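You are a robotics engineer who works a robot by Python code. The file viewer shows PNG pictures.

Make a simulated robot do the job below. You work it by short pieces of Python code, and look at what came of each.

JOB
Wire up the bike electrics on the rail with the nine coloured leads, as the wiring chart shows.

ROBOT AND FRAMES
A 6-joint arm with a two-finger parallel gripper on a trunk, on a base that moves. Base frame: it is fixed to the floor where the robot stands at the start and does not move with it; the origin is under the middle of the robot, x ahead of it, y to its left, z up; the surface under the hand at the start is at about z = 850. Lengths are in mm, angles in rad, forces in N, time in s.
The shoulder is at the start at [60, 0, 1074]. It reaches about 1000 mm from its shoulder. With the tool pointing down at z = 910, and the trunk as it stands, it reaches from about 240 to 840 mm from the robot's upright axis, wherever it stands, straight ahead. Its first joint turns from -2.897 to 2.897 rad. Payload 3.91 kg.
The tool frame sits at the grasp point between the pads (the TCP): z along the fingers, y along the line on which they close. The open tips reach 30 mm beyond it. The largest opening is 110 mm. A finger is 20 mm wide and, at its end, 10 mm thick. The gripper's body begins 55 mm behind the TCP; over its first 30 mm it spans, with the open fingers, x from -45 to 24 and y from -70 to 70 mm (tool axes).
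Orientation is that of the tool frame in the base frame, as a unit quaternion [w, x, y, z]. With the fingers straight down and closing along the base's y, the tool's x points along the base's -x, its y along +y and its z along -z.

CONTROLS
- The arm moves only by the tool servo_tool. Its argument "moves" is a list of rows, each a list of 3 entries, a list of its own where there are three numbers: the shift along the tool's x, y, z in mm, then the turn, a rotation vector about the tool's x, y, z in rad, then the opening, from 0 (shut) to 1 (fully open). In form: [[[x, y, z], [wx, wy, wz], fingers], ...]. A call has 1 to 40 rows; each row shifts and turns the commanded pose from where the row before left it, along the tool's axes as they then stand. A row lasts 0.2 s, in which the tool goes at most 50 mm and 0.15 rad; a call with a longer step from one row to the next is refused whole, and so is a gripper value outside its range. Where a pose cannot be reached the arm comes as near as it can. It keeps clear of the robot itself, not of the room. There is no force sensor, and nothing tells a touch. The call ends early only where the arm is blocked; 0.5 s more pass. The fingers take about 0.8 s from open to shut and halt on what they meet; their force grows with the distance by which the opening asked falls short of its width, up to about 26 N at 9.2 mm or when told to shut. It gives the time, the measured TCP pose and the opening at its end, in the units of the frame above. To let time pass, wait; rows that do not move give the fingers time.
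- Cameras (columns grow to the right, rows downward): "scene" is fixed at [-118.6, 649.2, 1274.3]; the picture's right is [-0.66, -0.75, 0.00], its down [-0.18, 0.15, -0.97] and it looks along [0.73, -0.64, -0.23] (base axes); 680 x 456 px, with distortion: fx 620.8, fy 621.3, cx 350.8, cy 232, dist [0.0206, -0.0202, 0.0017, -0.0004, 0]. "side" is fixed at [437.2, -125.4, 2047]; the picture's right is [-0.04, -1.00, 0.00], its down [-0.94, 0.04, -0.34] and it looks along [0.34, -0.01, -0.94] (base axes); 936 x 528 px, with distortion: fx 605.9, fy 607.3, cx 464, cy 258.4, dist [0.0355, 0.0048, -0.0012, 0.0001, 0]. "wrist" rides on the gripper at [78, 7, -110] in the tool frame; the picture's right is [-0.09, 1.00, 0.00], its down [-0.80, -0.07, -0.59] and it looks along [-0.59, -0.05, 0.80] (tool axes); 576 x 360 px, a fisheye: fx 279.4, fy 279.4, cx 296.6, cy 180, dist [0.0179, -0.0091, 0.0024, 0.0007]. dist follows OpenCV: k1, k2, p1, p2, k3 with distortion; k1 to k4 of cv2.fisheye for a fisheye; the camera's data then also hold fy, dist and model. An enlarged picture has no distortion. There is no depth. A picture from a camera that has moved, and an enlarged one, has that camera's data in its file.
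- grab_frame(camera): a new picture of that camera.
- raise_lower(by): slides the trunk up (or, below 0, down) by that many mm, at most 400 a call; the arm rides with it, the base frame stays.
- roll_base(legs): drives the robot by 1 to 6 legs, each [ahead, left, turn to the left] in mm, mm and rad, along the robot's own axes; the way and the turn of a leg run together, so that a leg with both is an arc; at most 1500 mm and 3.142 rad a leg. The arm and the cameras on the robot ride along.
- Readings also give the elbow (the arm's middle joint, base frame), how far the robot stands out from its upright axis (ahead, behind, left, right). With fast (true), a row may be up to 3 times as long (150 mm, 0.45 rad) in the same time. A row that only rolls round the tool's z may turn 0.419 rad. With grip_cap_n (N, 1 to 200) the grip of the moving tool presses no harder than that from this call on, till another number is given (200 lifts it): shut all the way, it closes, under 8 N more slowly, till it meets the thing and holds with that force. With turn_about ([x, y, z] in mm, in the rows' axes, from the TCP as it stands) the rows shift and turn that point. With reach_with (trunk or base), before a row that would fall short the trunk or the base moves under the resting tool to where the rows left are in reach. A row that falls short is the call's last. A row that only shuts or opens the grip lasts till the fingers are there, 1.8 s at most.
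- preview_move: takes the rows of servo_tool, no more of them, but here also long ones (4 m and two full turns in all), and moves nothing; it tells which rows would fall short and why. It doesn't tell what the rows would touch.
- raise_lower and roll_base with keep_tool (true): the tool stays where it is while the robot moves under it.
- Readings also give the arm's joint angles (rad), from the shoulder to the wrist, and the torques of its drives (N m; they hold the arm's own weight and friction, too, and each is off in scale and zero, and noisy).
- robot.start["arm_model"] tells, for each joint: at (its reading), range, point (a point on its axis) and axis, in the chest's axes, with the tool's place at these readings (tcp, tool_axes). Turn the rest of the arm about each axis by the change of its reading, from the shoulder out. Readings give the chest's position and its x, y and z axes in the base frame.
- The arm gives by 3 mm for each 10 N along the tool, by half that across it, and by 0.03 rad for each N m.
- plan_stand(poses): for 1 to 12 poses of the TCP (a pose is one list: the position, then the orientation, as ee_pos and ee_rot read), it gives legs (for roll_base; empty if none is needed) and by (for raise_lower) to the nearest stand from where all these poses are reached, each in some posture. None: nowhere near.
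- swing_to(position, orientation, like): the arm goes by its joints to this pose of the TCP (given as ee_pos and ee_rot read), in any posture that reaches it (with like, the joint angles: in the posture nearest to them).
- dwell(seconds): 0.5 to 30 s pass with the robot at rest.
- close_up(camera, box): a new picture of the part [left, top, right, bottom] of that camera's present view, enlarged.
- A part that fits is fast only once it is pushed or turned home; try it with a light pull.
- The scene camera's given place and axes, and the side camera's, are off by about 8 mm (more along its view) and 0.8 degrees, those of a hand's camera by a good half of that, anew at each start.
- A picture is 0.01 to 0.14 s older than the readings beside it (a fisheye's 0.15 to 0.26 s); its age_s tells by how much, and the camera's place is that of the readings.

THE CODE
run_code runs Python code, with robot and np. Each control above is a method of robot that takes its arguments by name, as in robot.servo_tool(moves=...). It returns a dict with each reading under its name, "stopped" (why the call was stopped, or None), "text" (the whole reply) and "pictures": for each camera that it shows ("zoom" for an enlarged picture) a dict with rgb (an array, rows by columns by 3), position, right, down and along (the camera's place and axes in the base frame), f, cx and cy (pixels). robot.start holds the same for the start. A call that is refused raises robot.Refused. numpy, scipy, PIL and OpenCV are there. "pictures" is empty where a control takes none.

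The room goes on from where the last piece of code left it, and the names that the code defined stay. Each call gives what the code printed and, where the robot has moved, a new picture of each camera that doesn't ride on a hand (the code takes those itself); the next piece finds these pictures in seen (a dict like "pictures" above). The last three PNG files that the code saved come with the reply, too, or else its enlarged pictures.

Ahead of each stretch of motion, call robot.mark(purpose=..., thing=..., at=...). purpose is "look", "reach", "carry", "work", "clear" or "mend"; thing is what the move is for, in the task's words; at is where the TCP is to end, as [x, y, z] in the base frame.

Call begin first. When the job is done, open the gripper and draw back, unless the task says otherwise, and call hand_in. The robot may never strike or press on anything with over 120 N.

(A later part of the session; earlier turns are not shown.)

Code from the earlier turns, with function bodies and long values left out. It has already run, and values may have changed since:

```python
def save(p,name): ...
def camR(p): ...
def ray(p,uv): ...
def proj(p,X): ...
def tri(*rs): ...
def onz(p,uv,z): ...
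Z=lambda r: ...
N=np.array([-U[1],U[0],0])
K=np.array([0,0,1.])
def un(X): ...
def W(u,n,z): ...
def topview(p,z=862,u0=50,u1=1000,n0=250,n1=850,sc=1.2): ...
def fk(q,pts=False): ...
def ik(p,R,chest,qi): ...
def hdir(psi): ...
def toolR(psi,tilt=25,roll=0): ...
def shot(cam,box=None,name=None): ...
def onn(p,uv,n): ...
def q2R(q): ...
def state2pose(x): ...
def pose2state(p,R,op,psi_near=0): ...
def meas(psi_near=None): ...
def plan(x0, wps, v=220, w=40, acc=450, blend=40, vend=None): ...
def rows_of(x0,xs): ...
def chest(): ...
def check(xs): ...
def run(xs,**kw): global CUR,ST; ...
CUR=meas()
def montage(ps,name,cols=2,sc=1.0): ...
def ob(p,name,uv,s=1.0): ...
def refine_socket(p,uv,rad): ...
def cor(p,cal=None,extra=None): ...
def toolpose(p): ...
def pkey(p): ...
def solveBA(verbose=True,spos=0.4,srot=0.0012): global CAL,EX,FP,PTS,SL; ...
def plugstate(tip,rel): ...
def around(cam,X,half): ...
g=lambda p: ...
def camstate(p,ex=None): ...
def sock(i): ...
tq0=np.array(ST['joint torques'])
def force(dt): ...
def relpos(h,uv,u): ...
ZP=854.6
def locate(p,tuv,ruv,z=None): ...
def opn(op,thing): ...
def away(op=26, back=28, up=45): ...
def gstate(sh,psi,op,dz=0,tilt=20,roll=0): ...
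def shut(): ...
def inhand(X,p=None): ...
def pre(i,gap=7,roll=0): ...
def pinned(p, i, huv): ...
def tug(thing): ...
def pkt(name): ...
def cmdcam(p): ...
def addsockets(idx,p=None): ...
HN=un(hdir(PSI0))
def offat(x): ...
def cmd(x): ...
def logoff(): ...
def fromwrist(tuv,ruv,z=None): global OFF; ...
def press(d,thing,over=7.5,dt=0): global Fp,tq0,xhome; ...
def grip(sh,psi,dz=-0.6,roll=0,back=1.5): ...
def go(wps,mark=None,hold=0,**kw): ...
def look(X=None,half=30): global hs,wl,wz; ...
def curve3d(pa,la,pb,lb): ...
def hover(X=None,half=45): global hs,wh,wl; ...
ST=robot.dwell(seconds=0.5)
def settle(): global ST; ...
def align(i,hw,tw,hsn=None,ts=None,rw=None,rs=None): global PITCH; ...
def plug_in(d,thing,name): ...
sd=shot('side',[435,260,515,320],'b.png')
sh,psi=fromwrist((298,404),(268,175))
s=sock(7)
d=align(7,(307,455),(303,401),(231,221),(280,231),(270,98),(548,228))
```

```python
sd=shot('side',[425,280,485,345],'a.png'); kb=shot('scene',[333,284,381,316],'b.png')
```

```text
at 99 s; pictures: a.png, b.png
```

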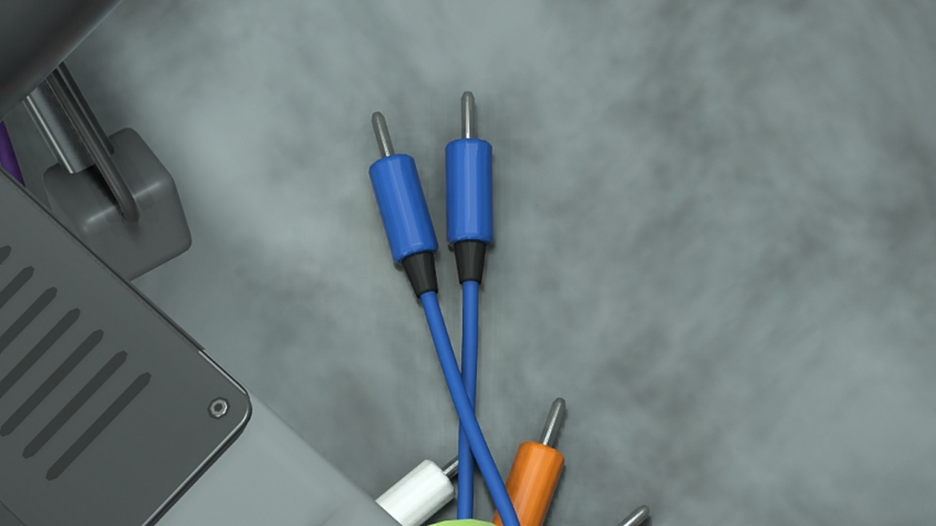

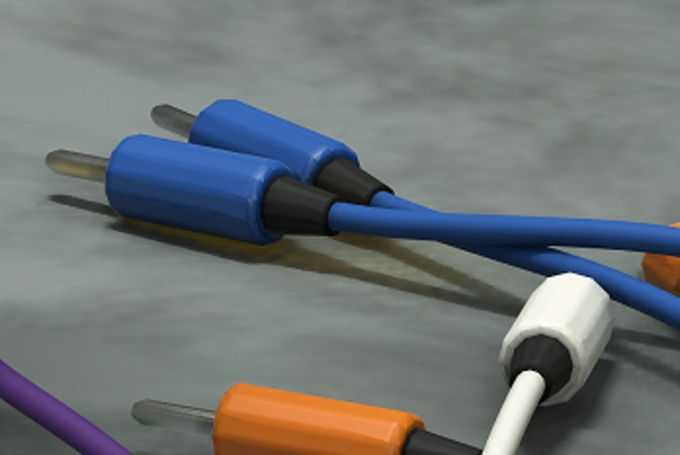

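```python
def loc3(pa,ta,ra,pb,tb,rb):
    T,e1=tri(ray(cor(pa),ta),ray(cor(pb),tb)); Rr,e2=tri(ray(cor(pa),ra),ray(cor(pb),rb)); sh,psi,L,pit=plugstate(T,Rr)
    print('plug',sh,'psi %.1f L %.1f pitch %.1f res %.1f %.1f'%(psi,L,pit,e1[0],e2[0])); return sh,psi,pit
shA,psA,piA=loc3(sd,(377,112),(427,295),kb,(46,160),(335,219)); shB,psB,piB=loc3(sd,(467,92),(470,282),kb,(152,111),(381,200))
def lft(psi): return un(np.cross(K,hdir(psi)))
h=un(hdir(psA)); print('BB shoulder from BA',(shB-shA)@h,(shB-shA)@lft(psA))
base=np.r_[shA[:2],ZP]; hv=base+h*29.5+lft(psA)*8.5
opn(26,'purple plug in KEY SWITCH HORN')
a=away(26,back=22,up=45)
go([a,gstate(hv,psA,36,dz=62)+[-6,10,0,4,0,0,0],gstate(hv,psA,36,dz=14)],mark=('reach','blue lead, first plug',gstate(base,psA,26)),v=200,w=42,blend=[30,40])
settle(); hover(base)
kk=around('scene',PTS['S7']-N*20,30); save(kk,'b.png'); print('purple rel',relpos(kk,(0,0),0)[0]*0)
```

```text
plug [532.69 584.11 854.33] psi -22.3 L 50.3 pitch -2.4 res 0.2 0.0
plug [550.93 575.76 855.04] psi -36.1 L 50.0 pitch -0.5 res 0.2 0.1
BB shoulder from BA -0.8166014191822234 -20.038302481118148
t 99.8 rows 1 at [463.35 728.08 894.15   0.68  24.72  -0.21  25.7 ] err [ 1.33 -2.95 -0.01  0.28 -0.2  -0.21]
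t 102.2 rows 8 at [537.24 612.85 869.46 -22.25  19.68   0.18  35.7 ] err [ 2.19 -1.99  0.32  0.01 -0.32  0.18]
cam-cmd [ 2.56 -0.98 -0.51  0.12 -0.35  0.15] opening 35.7
purple rel -0.0
at 103 s; pictures: scene, side, a.png, b.png
```

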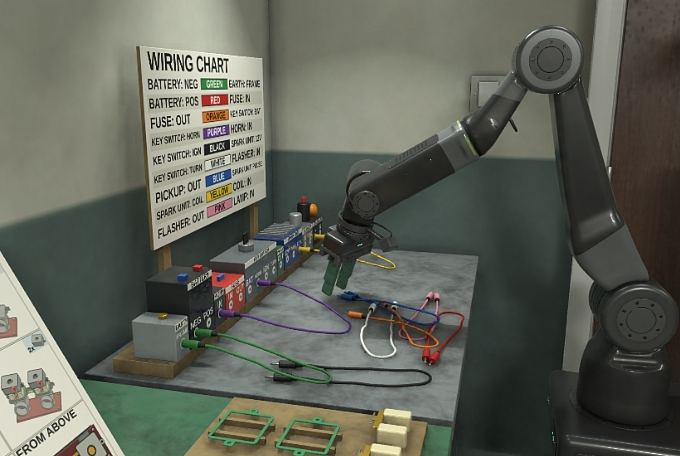

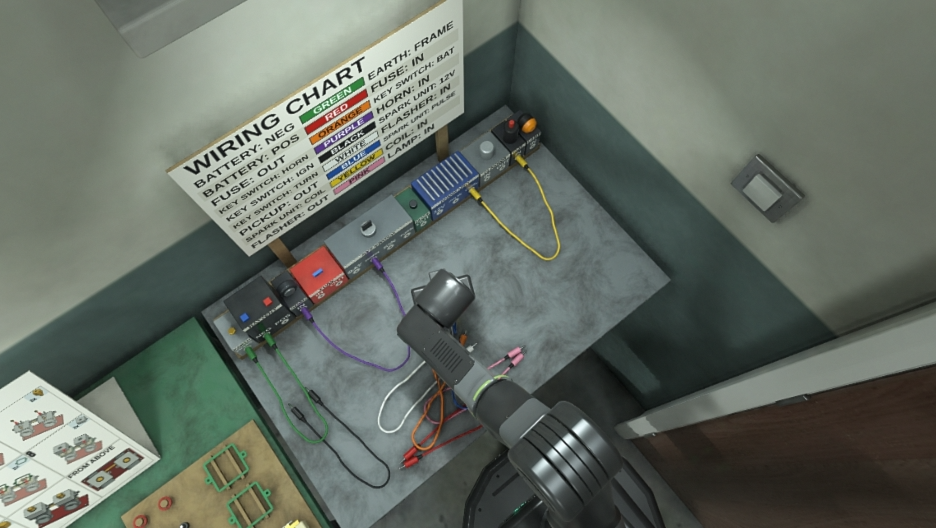

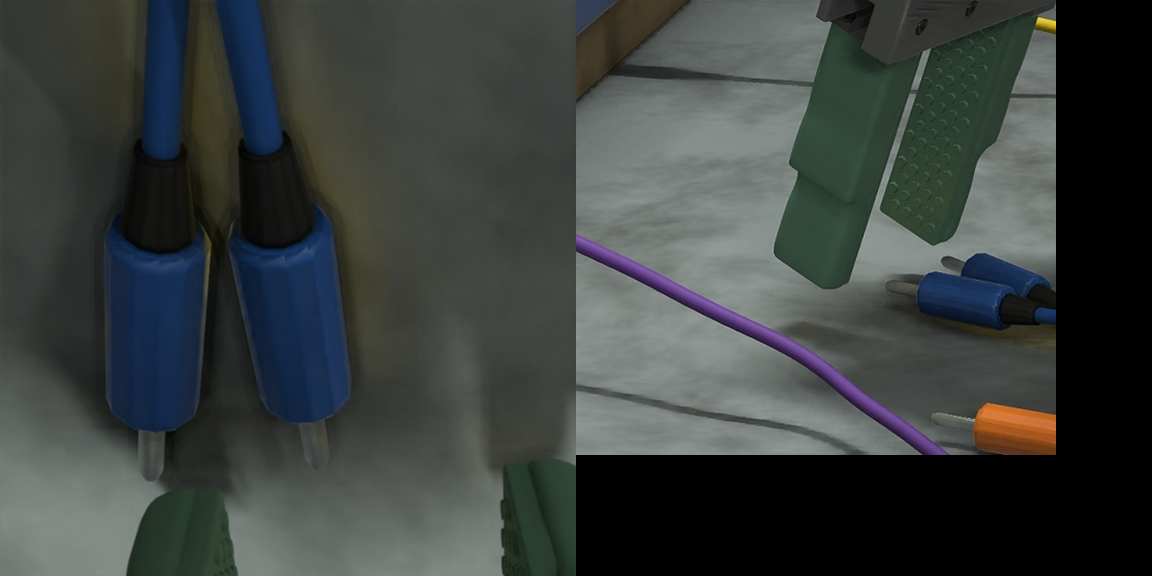

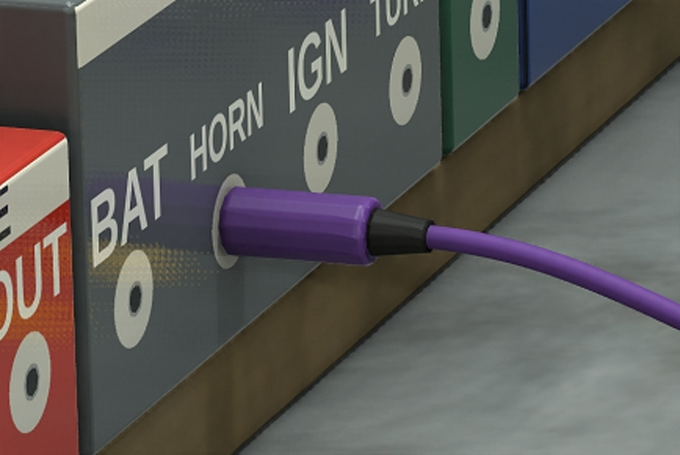

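```python
sh,psi=fromwrist((316,457),(264,143)); c=cor(cmdcam(wh)); h=un(hdir(psi)); l=lft(psi)
print('BB tip from BA shoulder',(un(onz(c,(151,468),ZP))-sh)@h,(un(onz(c,(151,468),ZP))-sh)@l)
f=sh+h*28.5
go([gstate(f+l*10,psi,36,dz=0.3),gstate(f-l*5,psi,36,dz=0.3),gstate(f+l*3.5-h*2,psi,24,dz=0.3),gstate(sh+h*12+l*3,psi,24,dz=0.3),gstate(sh-h*1.5+l*1.5,psi,24,dz=-0.5)],v=45,acc=200,blend=[3,2,4,5])
settle(); hover(sh)
```

```text
plug [531.6  585.25 854.6 ] psi -21.9 L 46.8 shift [ -4.93 -29.12 -14.01]
BB tip from BA shoulder 10.618329192482848 -23.73011535126164
t 104.6 rows 8 at [528.65 583.72 855.76 -22.07  20.19  -0.08  24.  ] err [ 0.62 -1.34  1.14 -0.17  0.19 -0.08]
cam-cmd [ 1.06 -1.82  0.32 -0.17  0.06 -0.01] opening 24.1
at 105 s; pictures: scene, side, a.png
```

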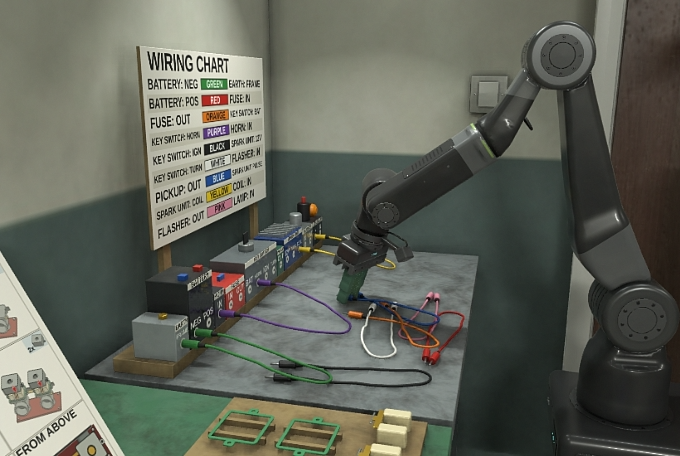

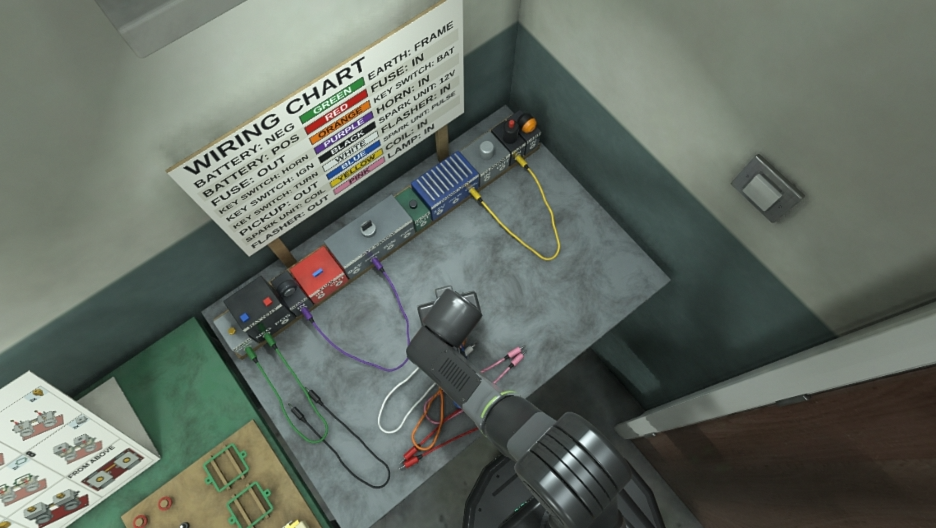

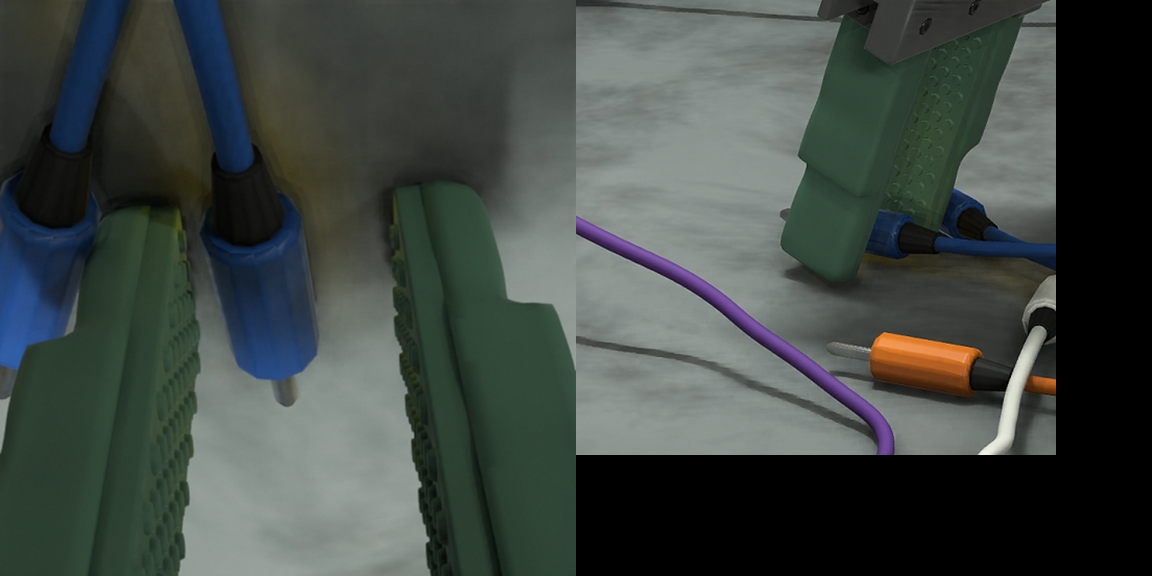

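```python
sh2,psi2=fromwrist((287,395),(235,160)); along=(sh2-(CUR+offat(CUR))[:3])@un(hdir(CUR[3])); print(along)
assert -0.5<along<5
shut(); print(ST['opening']); assert 9<ST['opening']<12
s=sock(12)
go([cmd([540,585,900,-25,20,0,0]),cmd([625,590,925,-30,20,0,0]),cmd([s[0]-4,s[1]-55,s[2]+12,-6,20,0,0]),pre(12)],mark=('carry','blue lead to SPARK UNIT PULSE'),v=130,blend=[25,50,25])
settle(); look(); logoff(); k=shot('scene',[310,255,470,365],'b.png')
```

```text
plug [532.35 583.78 854.6 ] psi -19.2 L 45.9 shift [ 3.24 -0.42  0.22]
1.051453215303624
t 105.9 rows 1 at [528.3  583.28 855.71 -21.96  20.07  -0.07  10.6 ] err [ 0.27 -1.78  1.09 -0.06  0.07 -0.07]
10.6
t 108.9 rows 12 at [674.21 712.57 894.94   0.37  20.14  -0.16  10.6 ] err [ 1.68  0.06  0.27 -0.03  0.14 -0.16]
cam-cmd [ 2.21  0.63 -0.42 -0.19  0.18 -0.  ] opening 10.6
at 109 s; pictures: scene, side, a.png, b.png
```

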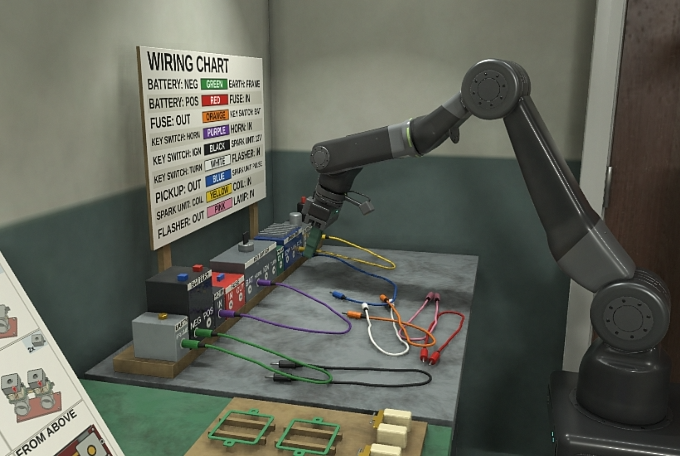

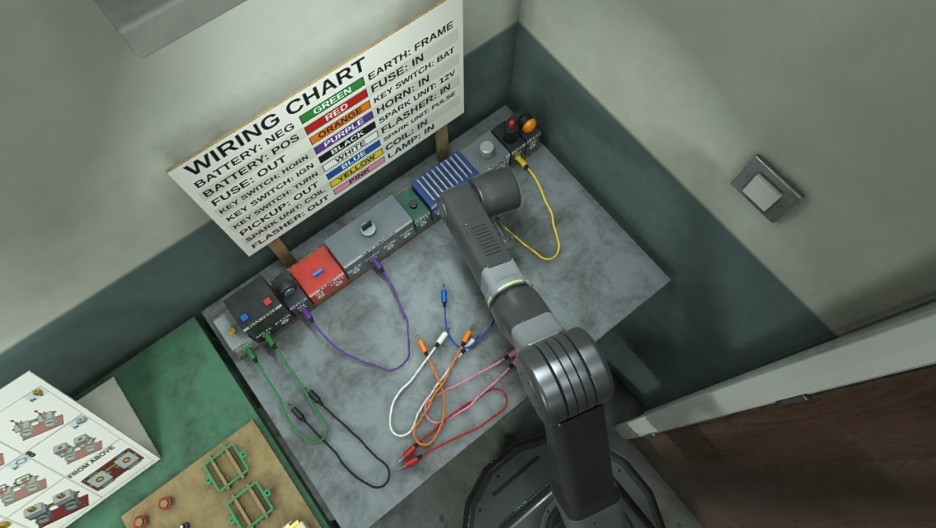

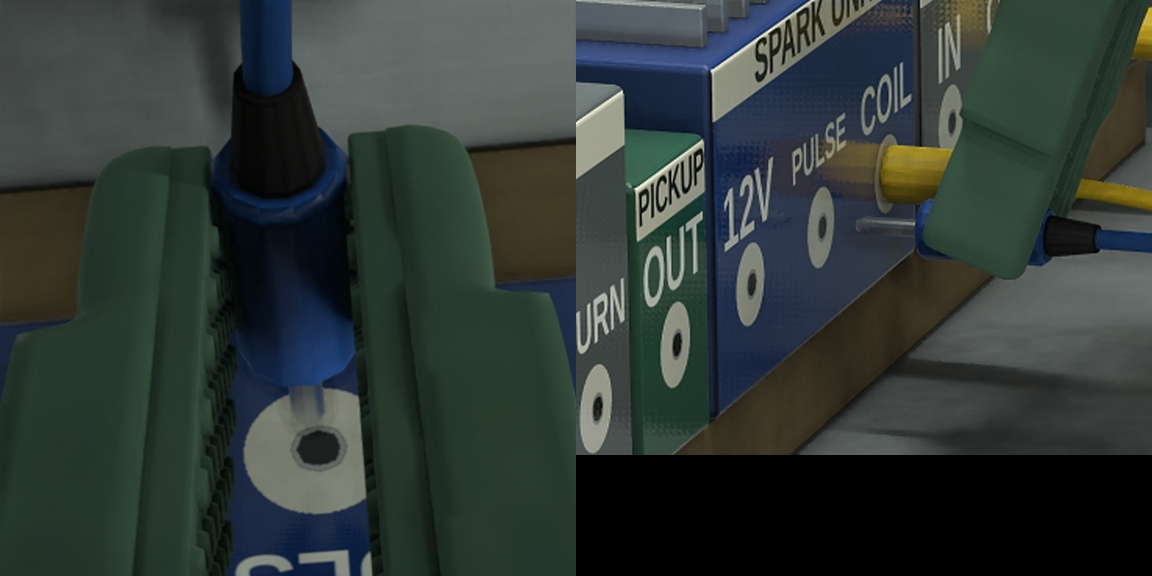

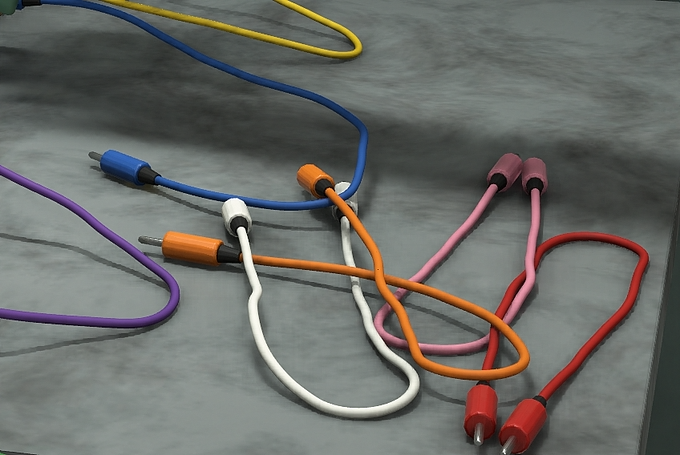

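```python
d=align(12,(318,448),(307,408),(246,227),(287,225),(266,80),(521,240))
plug_in(d,'blue','SPARK UNIT PULSE')
sd=shot('side',[405,275,495,362],'b.png')
```

```text
shifts [-0.06 -0.35 -0.54] [0.03 0.1  0.21] res 0.16 hole-tip [-0.69  8.43 -0.7 ] in hand [12.36  0.02  0.1 ]
len 48.1 yaw 0.0 pitch -0.8
t 110.9 rows 7 at [671.99 733.25 893.69   0.34  19.77  -0.16  10.6 ] err [ 0.29 -7.19 -0.27 -0.06 -1.23 -0.16]
push [ 2.35 16.92  1.19] short of home 0.4950513432651178
t 111.7 rows 3 at [672.   733.22 893.68   0.47  20.    -0.07  10.6 ] err [ 0.24  1.27 -0.28  0.07 -0.   -0.07]
pull [-0.69 -2.32  1.05] short of home 0.530705812672295
cam-cmd [ 2.17 -0.5  -0.97  0.01  0.04 -0.09] opening 10.6
at 112 s; pictures: scene, side, a.png, b.png
```

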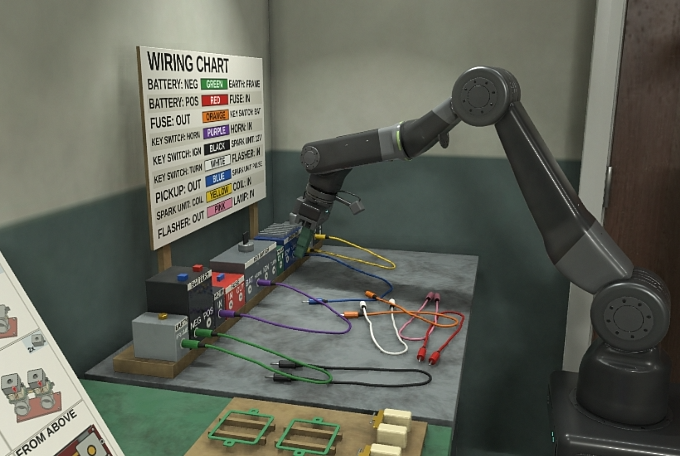

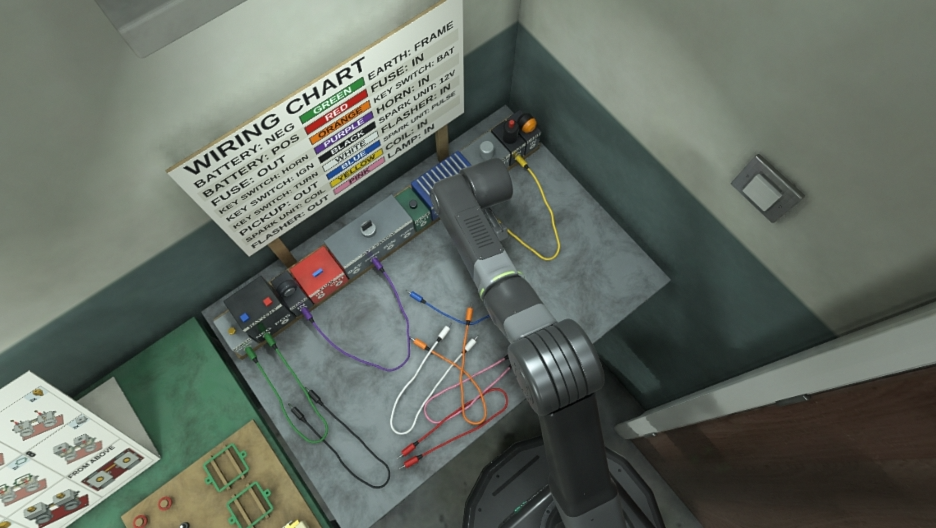

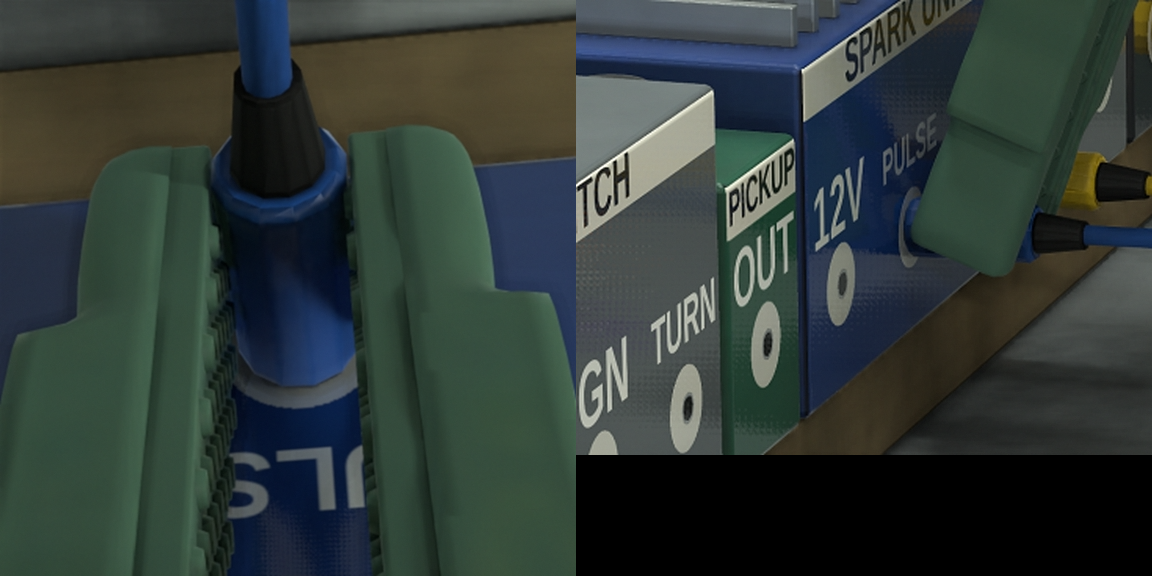

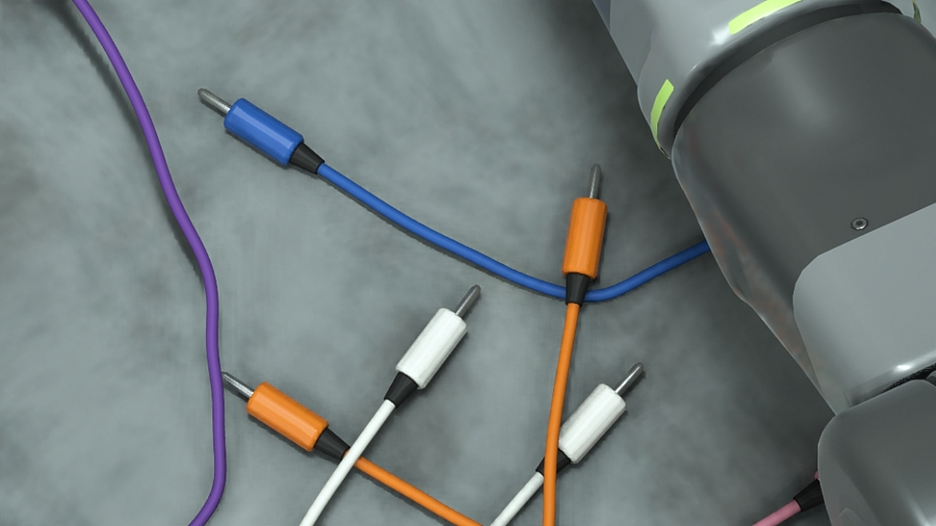

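```python
sh,psi=locate(sd,(597,165),(573,304),z=856); sdO=sd
opn(25,'blue plug in SPARK UNIT PULSE')
go([away(25,back=22,up=48),gstate(sh,psi,26,dz=70)+[12,20,0,5,0,0,0],gstate(sh,psi,26,dz=14)],mark=('reach','orange lead, first plug',gstate(sh,psi,26)),v=220,w=42,blend=[35,50])
settle(); hover(sh)
```

```text
plug [561.64 538.21 856.  ] psi -47.2 L 48.6
t 112.5 rows 1 at [673.4  731.73 893.28   0.47  20.    -0.07  24.8 ] err [ 1.64 -0.21 -0.68  0.07 -0.   -0.07]
t 114.8 rows 10 at [561.92 537.13 871.19 -47.16  20.27  -0.01  24.8 ] err [ 1.27 -1.88  0.78  0.07  0.27 -0.01]
cam-cmd [ 2.39 -1.63 -0.7   0.23  0.25  0.06] opening 24.8
at 115 s; pictures: scene, side, a.png
```

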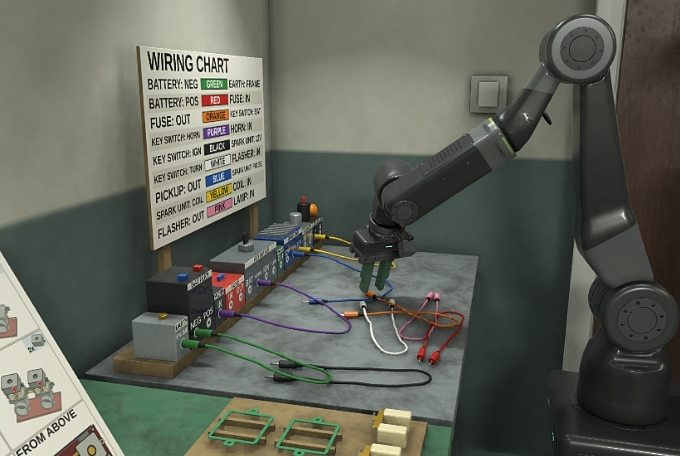

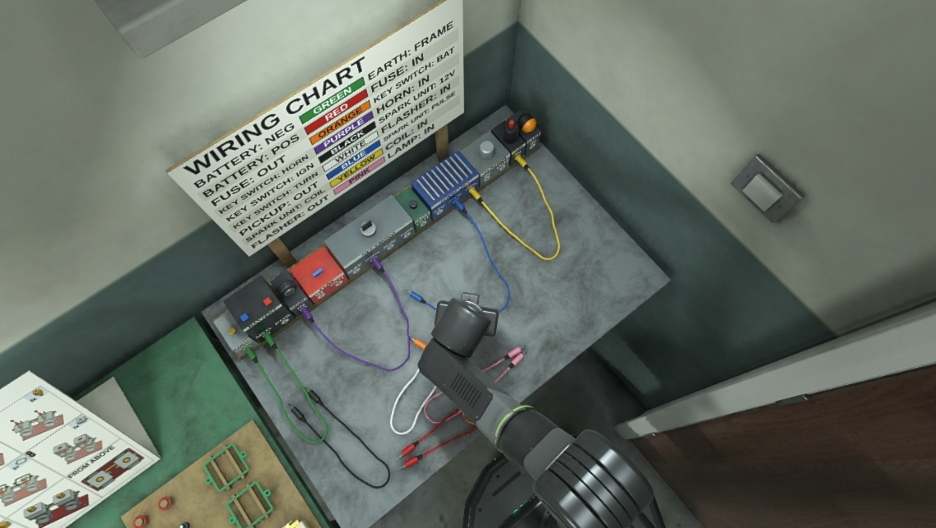

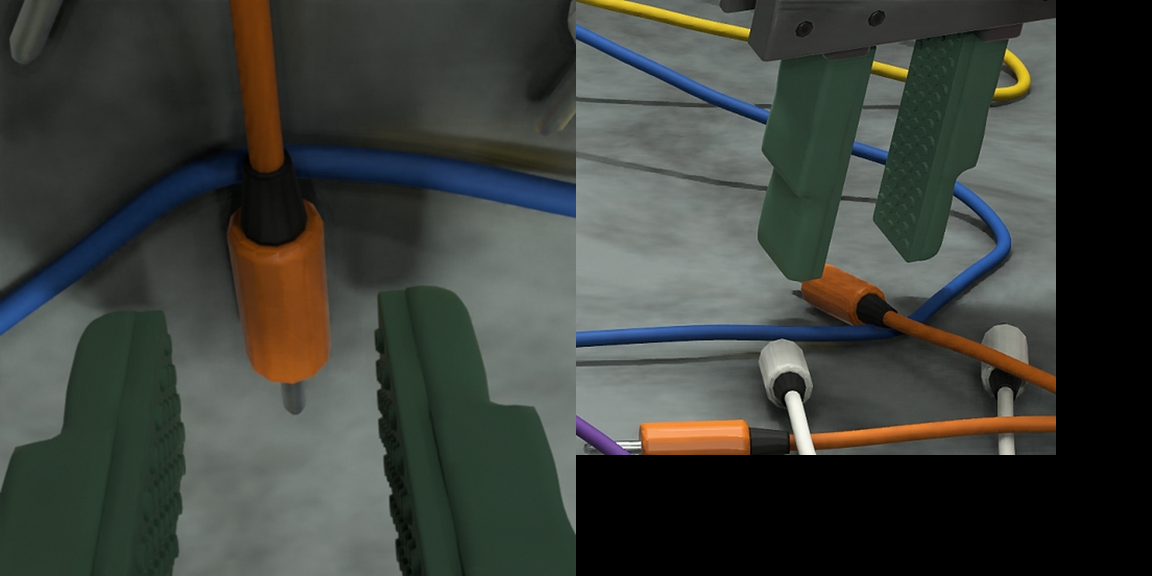

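```python
sh,psi=fromwrist((294,404),(267,160),z=855.5); c=cor(cmdcam(wh)); h=un(hdir(psi)); l=lft(psi)
print('rel z',un(tri(ray(c,(267,160)),ray(cor(sdO),(573,304)))[0]),un(tri(ray(c,(294,404)),ray(cor(sdO),(596,171)))[0]))
cl=[(round((un(onz(c,uv,850.5))-sh)@h,1),round((un(onz(c,uv,850.5))-sh)@l,1)) for uv in ((180,187),(120,225),(70,262),(400,168),(480,180))]; print(cl)
assert all(a<-26 for a,b in cl if abs(b)<24)
grip(sh,psi,dz=-1.0,back=1.0)
s=sock(5)
go([cmd([550,545,915,-40,20,0,0]),cmd([440,600,955,-5,20,0,0]),cmd([s[0]+3,s[1]-55,s[2]+22,3,20,0,0]),pre(5)],mark=('carry','orange lead to FUSE OUT'),v=140,blend=[35,60,25])
settle(); look(); logoff(); k=shot('scene',[280,270,460,390],'b.png')
```

```text
plug [560.46 538.13 855.5 ] psi -46.9 L 45.5 shift [ -1.65   0.19 -14.41]
rel z [535.7  514.6  854.74] [569.95 546.46 853.95]
[(np.float64(-27.4), np.float64(-11.9)), (np.float64(-22.2), np.float64(-20.4)), (np.float64(-16.5), np.float64(-28.1)), (np.float64(-27.2), np.float64(15.5)), (np.float64(-24.0), np.float64(25.4))]
Traceback (most recent call last):
  File "code73", line 5, in <module>
    assert all(a<-26 for a,b in cl if abs(b)<24)
           ~~~^^^^^^^^^^^^^^^^^^^^^^^^^^^^^^^^^^
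AssertionError
at 115 s; pictures: none, as the robot has not moved
```

```python
def grip2(sh,psi,ahead=8,dz=-0.6,back=1.5,roll=0,side=0):
    h=un(hdir(psi)); l=lft(psi); op=CUR[6]
    x=gstate(sh-h*back,psi,op,dz=dz,roll=roll); c=x.copy(); c[6]=0
    run(list(plan(CUR,[gstate(sh+h*ahead+l*side,psi,op,dz=dz+0.5,roll=roll),x],v=50,acc=200,blend=4))+[c]); print('grip',ST['opening']); assert 9<ST['opening']<12
sh[2]=ZP
grip2(sh,psi,ahead=8,side=2)
s=sock(5)
go([cmd([550,545,915,-40,20,0,0]),cmd([440,600,955,-5,20,0,0]),cmd([s[0]+3,s[1]-55,s[2]+22,3,20,0,0]),pre(5)],mark=('carry','orange lead to FUSE OUT'),v=140,blend=[35,60,25])
settle(); look(); logoff(); k=shot('scene',[280,270,460,390],'b.png')
```

```text
t 117.1 rows 5 at [558.05 538.13 855.14 -46.78  19.9   -0.13  11.  ] err [ 0.47 -0.25  0.66  0.09 -0.1  -0.13]
grip 11.0
t 120.2 rows 14 at [376.17 710.2  895.53   0.6   20.12  -0.01  10.6 ] err [-1.77 -0.53  1.47  0.2   0.12 -0.01]
cam-cmd [ 0.38 -0.7  -0.35  0.12  0.17  0.02] opening 10.6
at 121 s; pictures: scene, side, a.png, b.png
```

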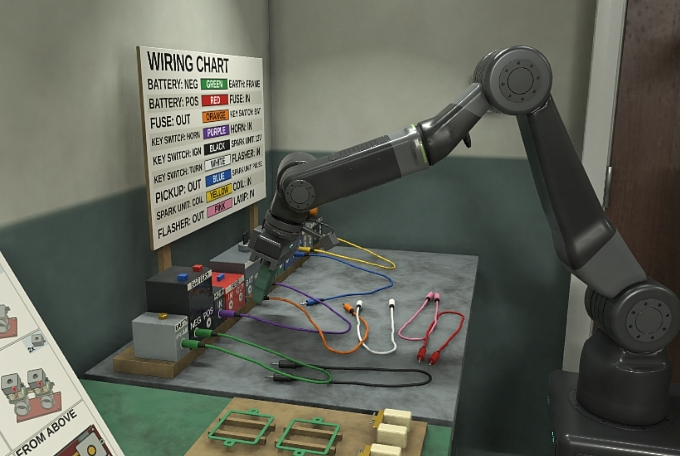

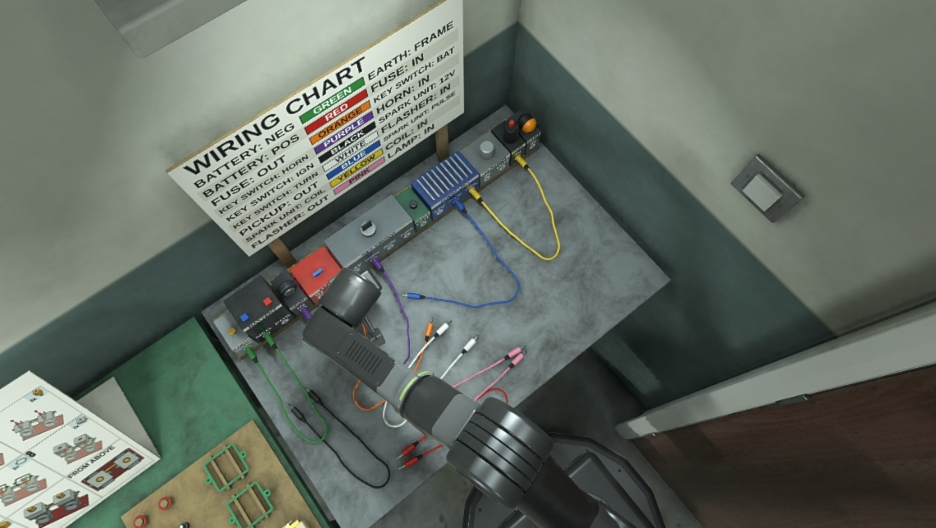

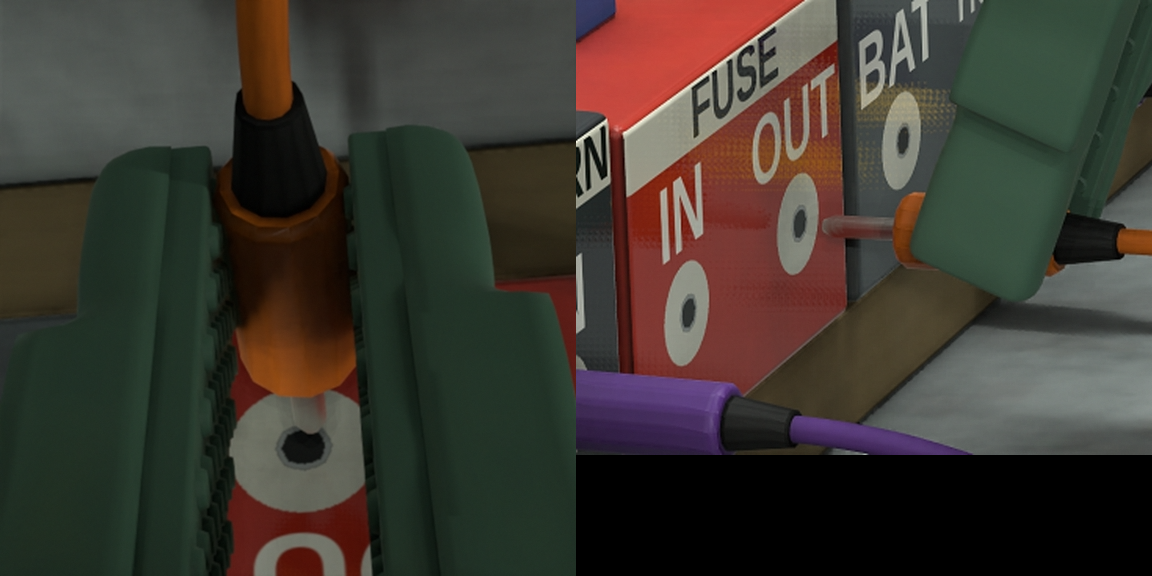

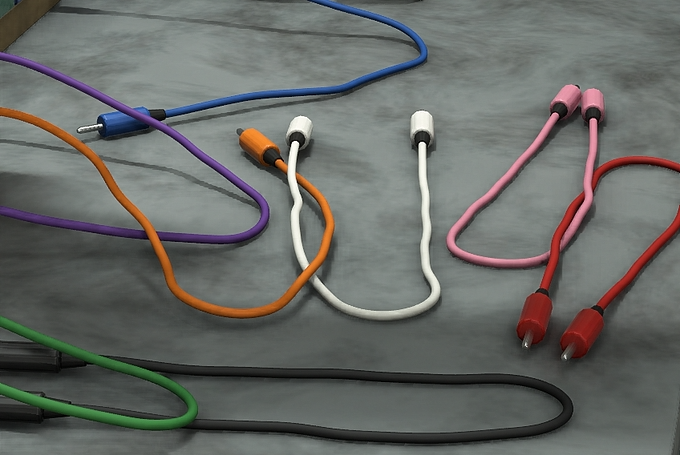

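```python
d=align(5,(304,447),(310,419),(223,224),(255,226),(267,100),(545,241))
plug_in(d,'orange','FUSE OUT')
sd=shot('side',[390,275,490,365],'b.png')
```

```text
shifts [0.11 0.3  0.46] [0.05 0.06 0.2 ] res 0.04 hole-tip [ 0.95  5.91 -0.49] in hand [15.29  0.17 -0.65]
len 48.6 yaw 0.7 pitch -1.9
t 122.3 rows 7 at [378.03 728.33 894.12   0.53  21.32   0.    10.6 ] err [-0.73 -7.8   0.85  0.13 -1.12  0.  ]
push [ 0.56 18.42 -1.54] short of home 1.1007770881616352
t 123.1 rows 3 at [378.05 728.36 894.13   0.68  21.83  -0.04  10.6 ] err [-0.77  0.73  0.86  0.28  0.39 -0.04]
pull [ 1.91 -0.88 -0.54] short of home 1.0716189636622175
cam-cmd [ 0.7   0.39  1.44  0.18  0.3  -0.06] opening 10.6
at 123 s; pictures: scene, side, a.png, b.png
```

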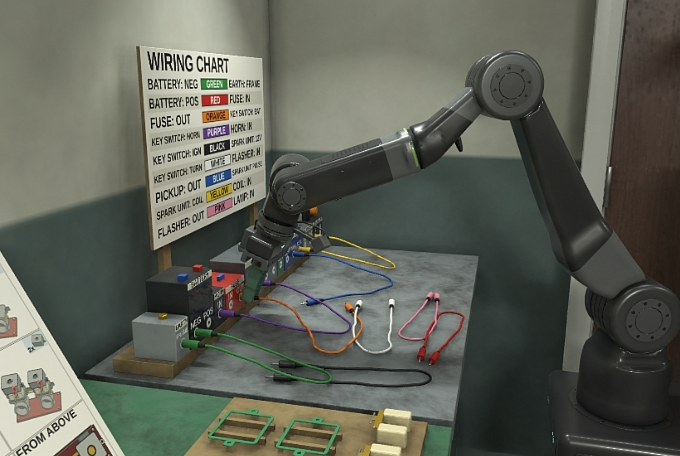

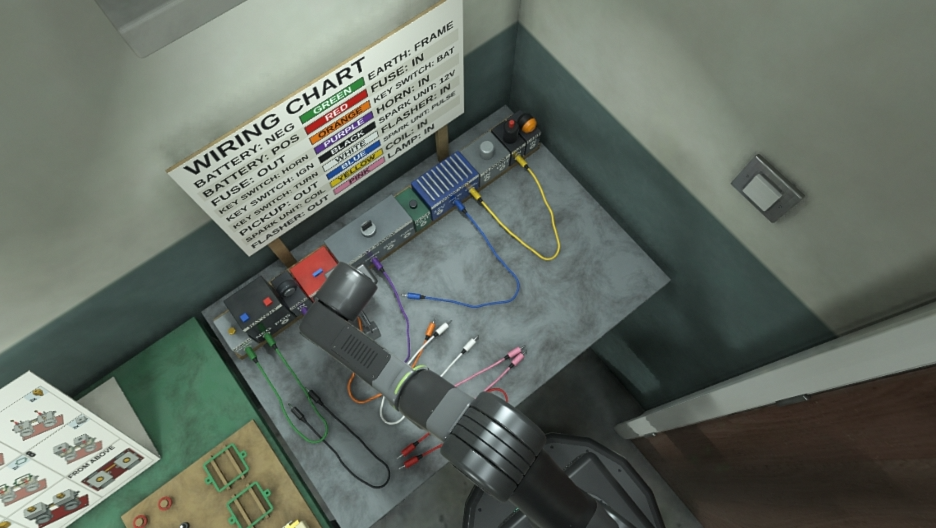

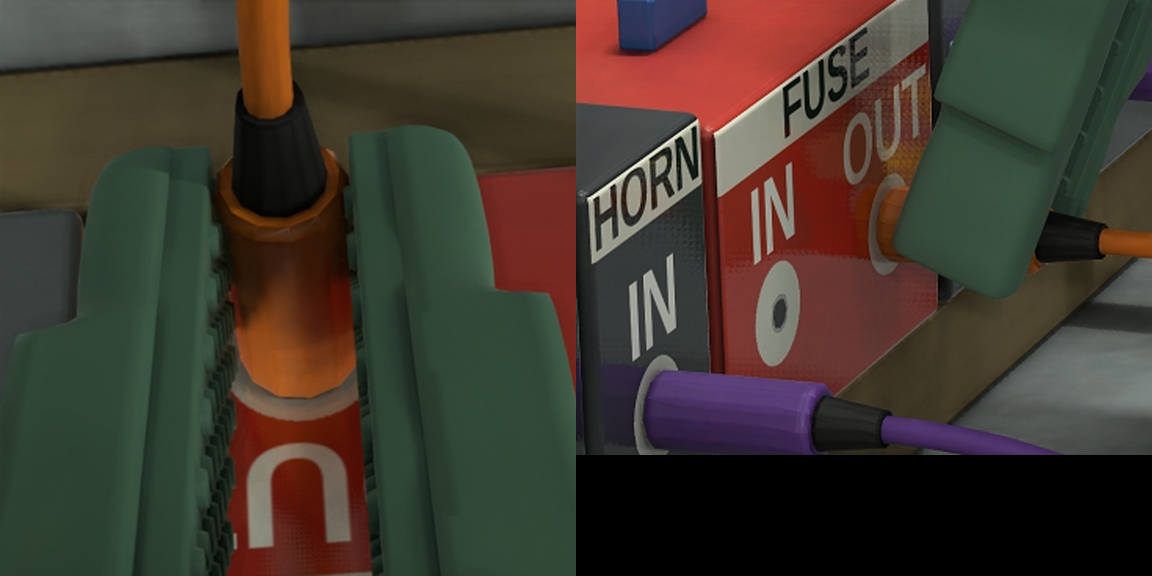

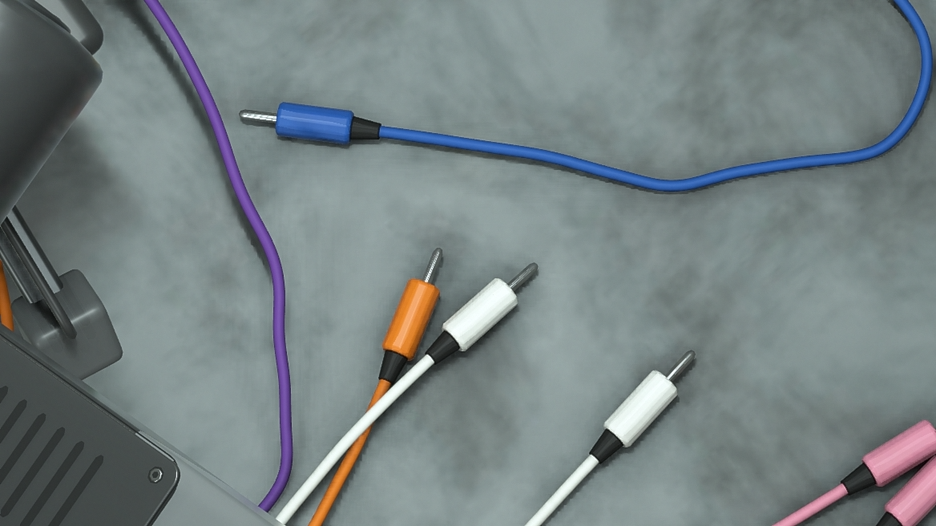

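```python
def tug(thing):
    x4=xhome.copy(); x4[:3]-=HN*2.6
    go([x4],mark=('work','light pull on '+thing),v=28,acc=110)
    print('pull',force(np.array(ST['joint torques'])-tq0),'short of home',xhome[1]-meas()[1])
sh,psi=locate(sd,(239,117),(381,131))
opn(25,'orange plug in FUSE OUT')
go([away(25,back=20,up=50),gstate(sh,psi,25,dz=75)+[3,-3,0,-8,0,0,0],gstate(sh,psi,25,dz=12)],mark=('reach','blue lead, second plug',gstate(sh,psi,25)),v=200,w=42,blend=[35,45])
settle(); hover(sh)
```

```text
plug [476.53 638.59 854.6 ] psi 46.5 L 50.2
t 123.9 rows 1 at [380.34 727.91 893.1    0.61  21.28   0.13  24.7 ] err [ 1.53  0.28 -0.16  0.21 -0.16  0.13]
t 126.2 rows 9 at [476.44 638.68 868.45  46.51  19.91  -0.27  24.7 ] err [ 1.18 -0.44  1.49 -0.01 -0.09 -0.27]
cam-cmd [ 1.13  1.11  0.04 -0.06 -0.09 -0.17] opening 24.7
at 127 s; pictures: scene, side, a.png
```

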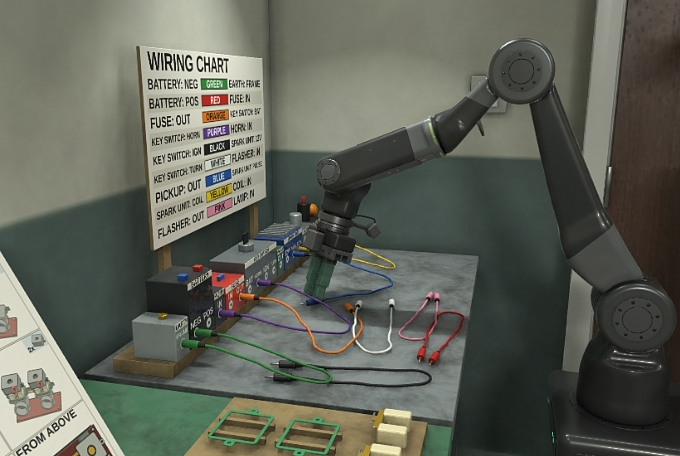

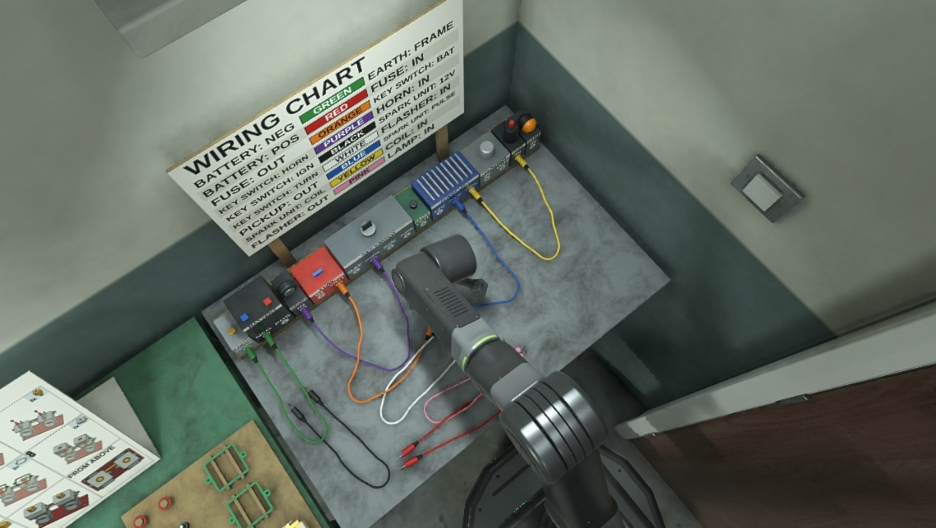

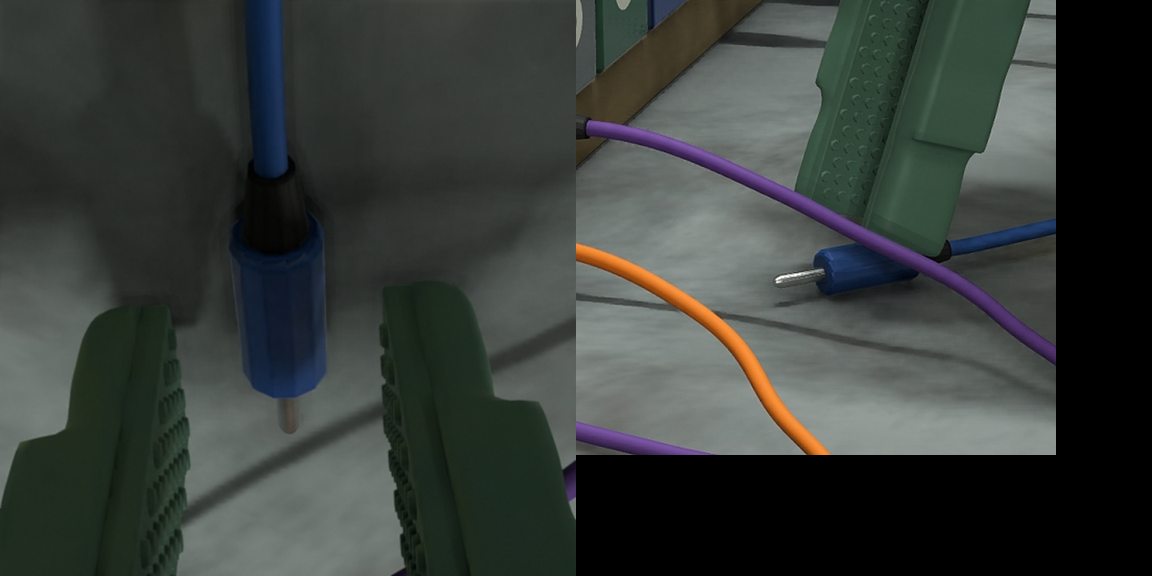

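```python
sh,psi=fromwrist((289,424),(271,167))
assert np.linalg.norm((sh-CUR[:3])[:2])<6
grip(sh,psi)
s=sock(10)
go([cmd([500,632,895,40,20,0,0]),cmd([s[0]-6,s[1]-62,s[2]+18,8,20,0,0]),pre(10)],mark=('carry','blue lead to PICKUP OUT'),v=140,blend=[35,35])
settle(); look(); logoff()
```

```text
plug [476.42 639.31 854.6 ] psi 45.0 L 48.5 shift [ -0.06   0.17 -12.13]
t 128.3 rows 4 at [476.22 638.04 856.25  45.15  19.93  -0.02  10.7 ] err [-0.04 -0.1   2.05  0.16 -0.07 -0.02]
grip 10.7
t 130.4 rows 9 at [589.55 712.92 895.05   0.6   19.92  -0.19  10.6 ] err [ 1.19  1.01  0.6   0.2  -0.08 -0.19]
cam-cmd [ 1.83  0.98  0.88  0.36  0.19 -0.28] opening 10.6
at 131 s; pictures: scene, side, a.png
```

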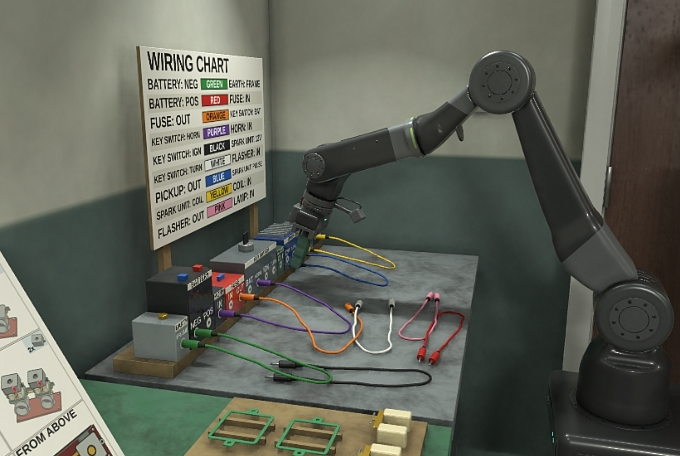

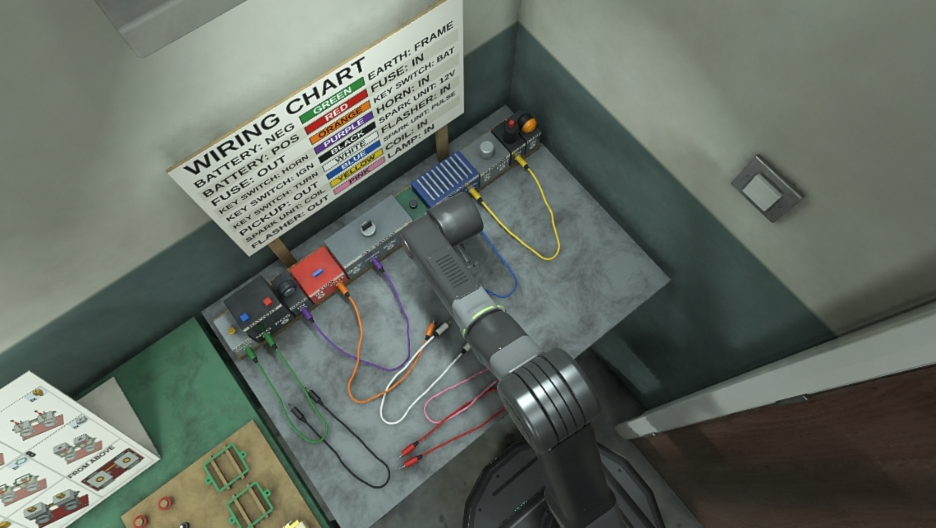

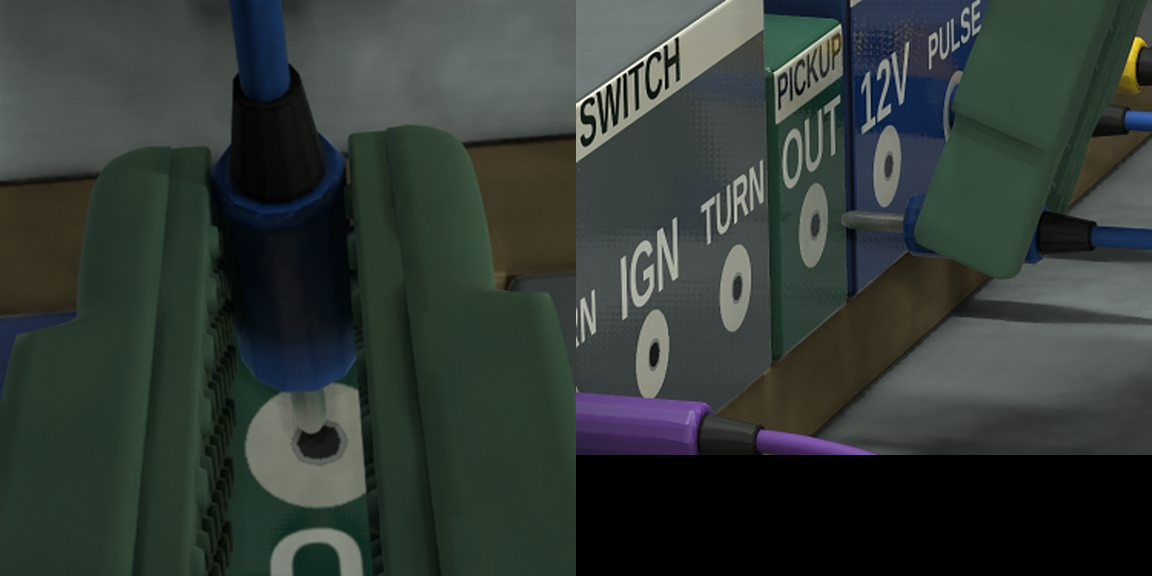

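```python
d=align(10,(319,442),(310,418),(239,225),(273,219),(266,84),(516,236))
plug_in(d,'blue','PICKUP OUT')
sd=shot('side',[405,305,470,360],'b.png')
```

```text
shifts [ 0.59 -0.62 -0.93] [0.   0.17 0.2 ] res 0.07 hole-tip [-0.7   6.68 -1.44] in hand [14.05  0.22  0.11]
len 48.3 yaw 0.9 pitch -0.1
t 132.7 rows 7 at [588.13 731.47 893.35   0.6   19.92  -0.19  10.6 ] err [ 0.61 -6.62  0.34  0.2  -1.08 -0.19]
push [-0.01 14.82 -0.36] short of home -0.08165883971548737
t 133.5 rows 3 at [588.03 731.42 893.35   0.5   20.17  -0.25  10.6 ] err [ 0.44  2.64  0.34  0.1   0.17 -0.25]
pull [-0.14 -5.51  1.26] short of home -0.03524543766093302
cam-cmd [ 2.34  3.79  0.2  -0.05  0.26 -0.1 ] opening 10.6
at 134 s; pictures: scene, side, a.png, b.png
```

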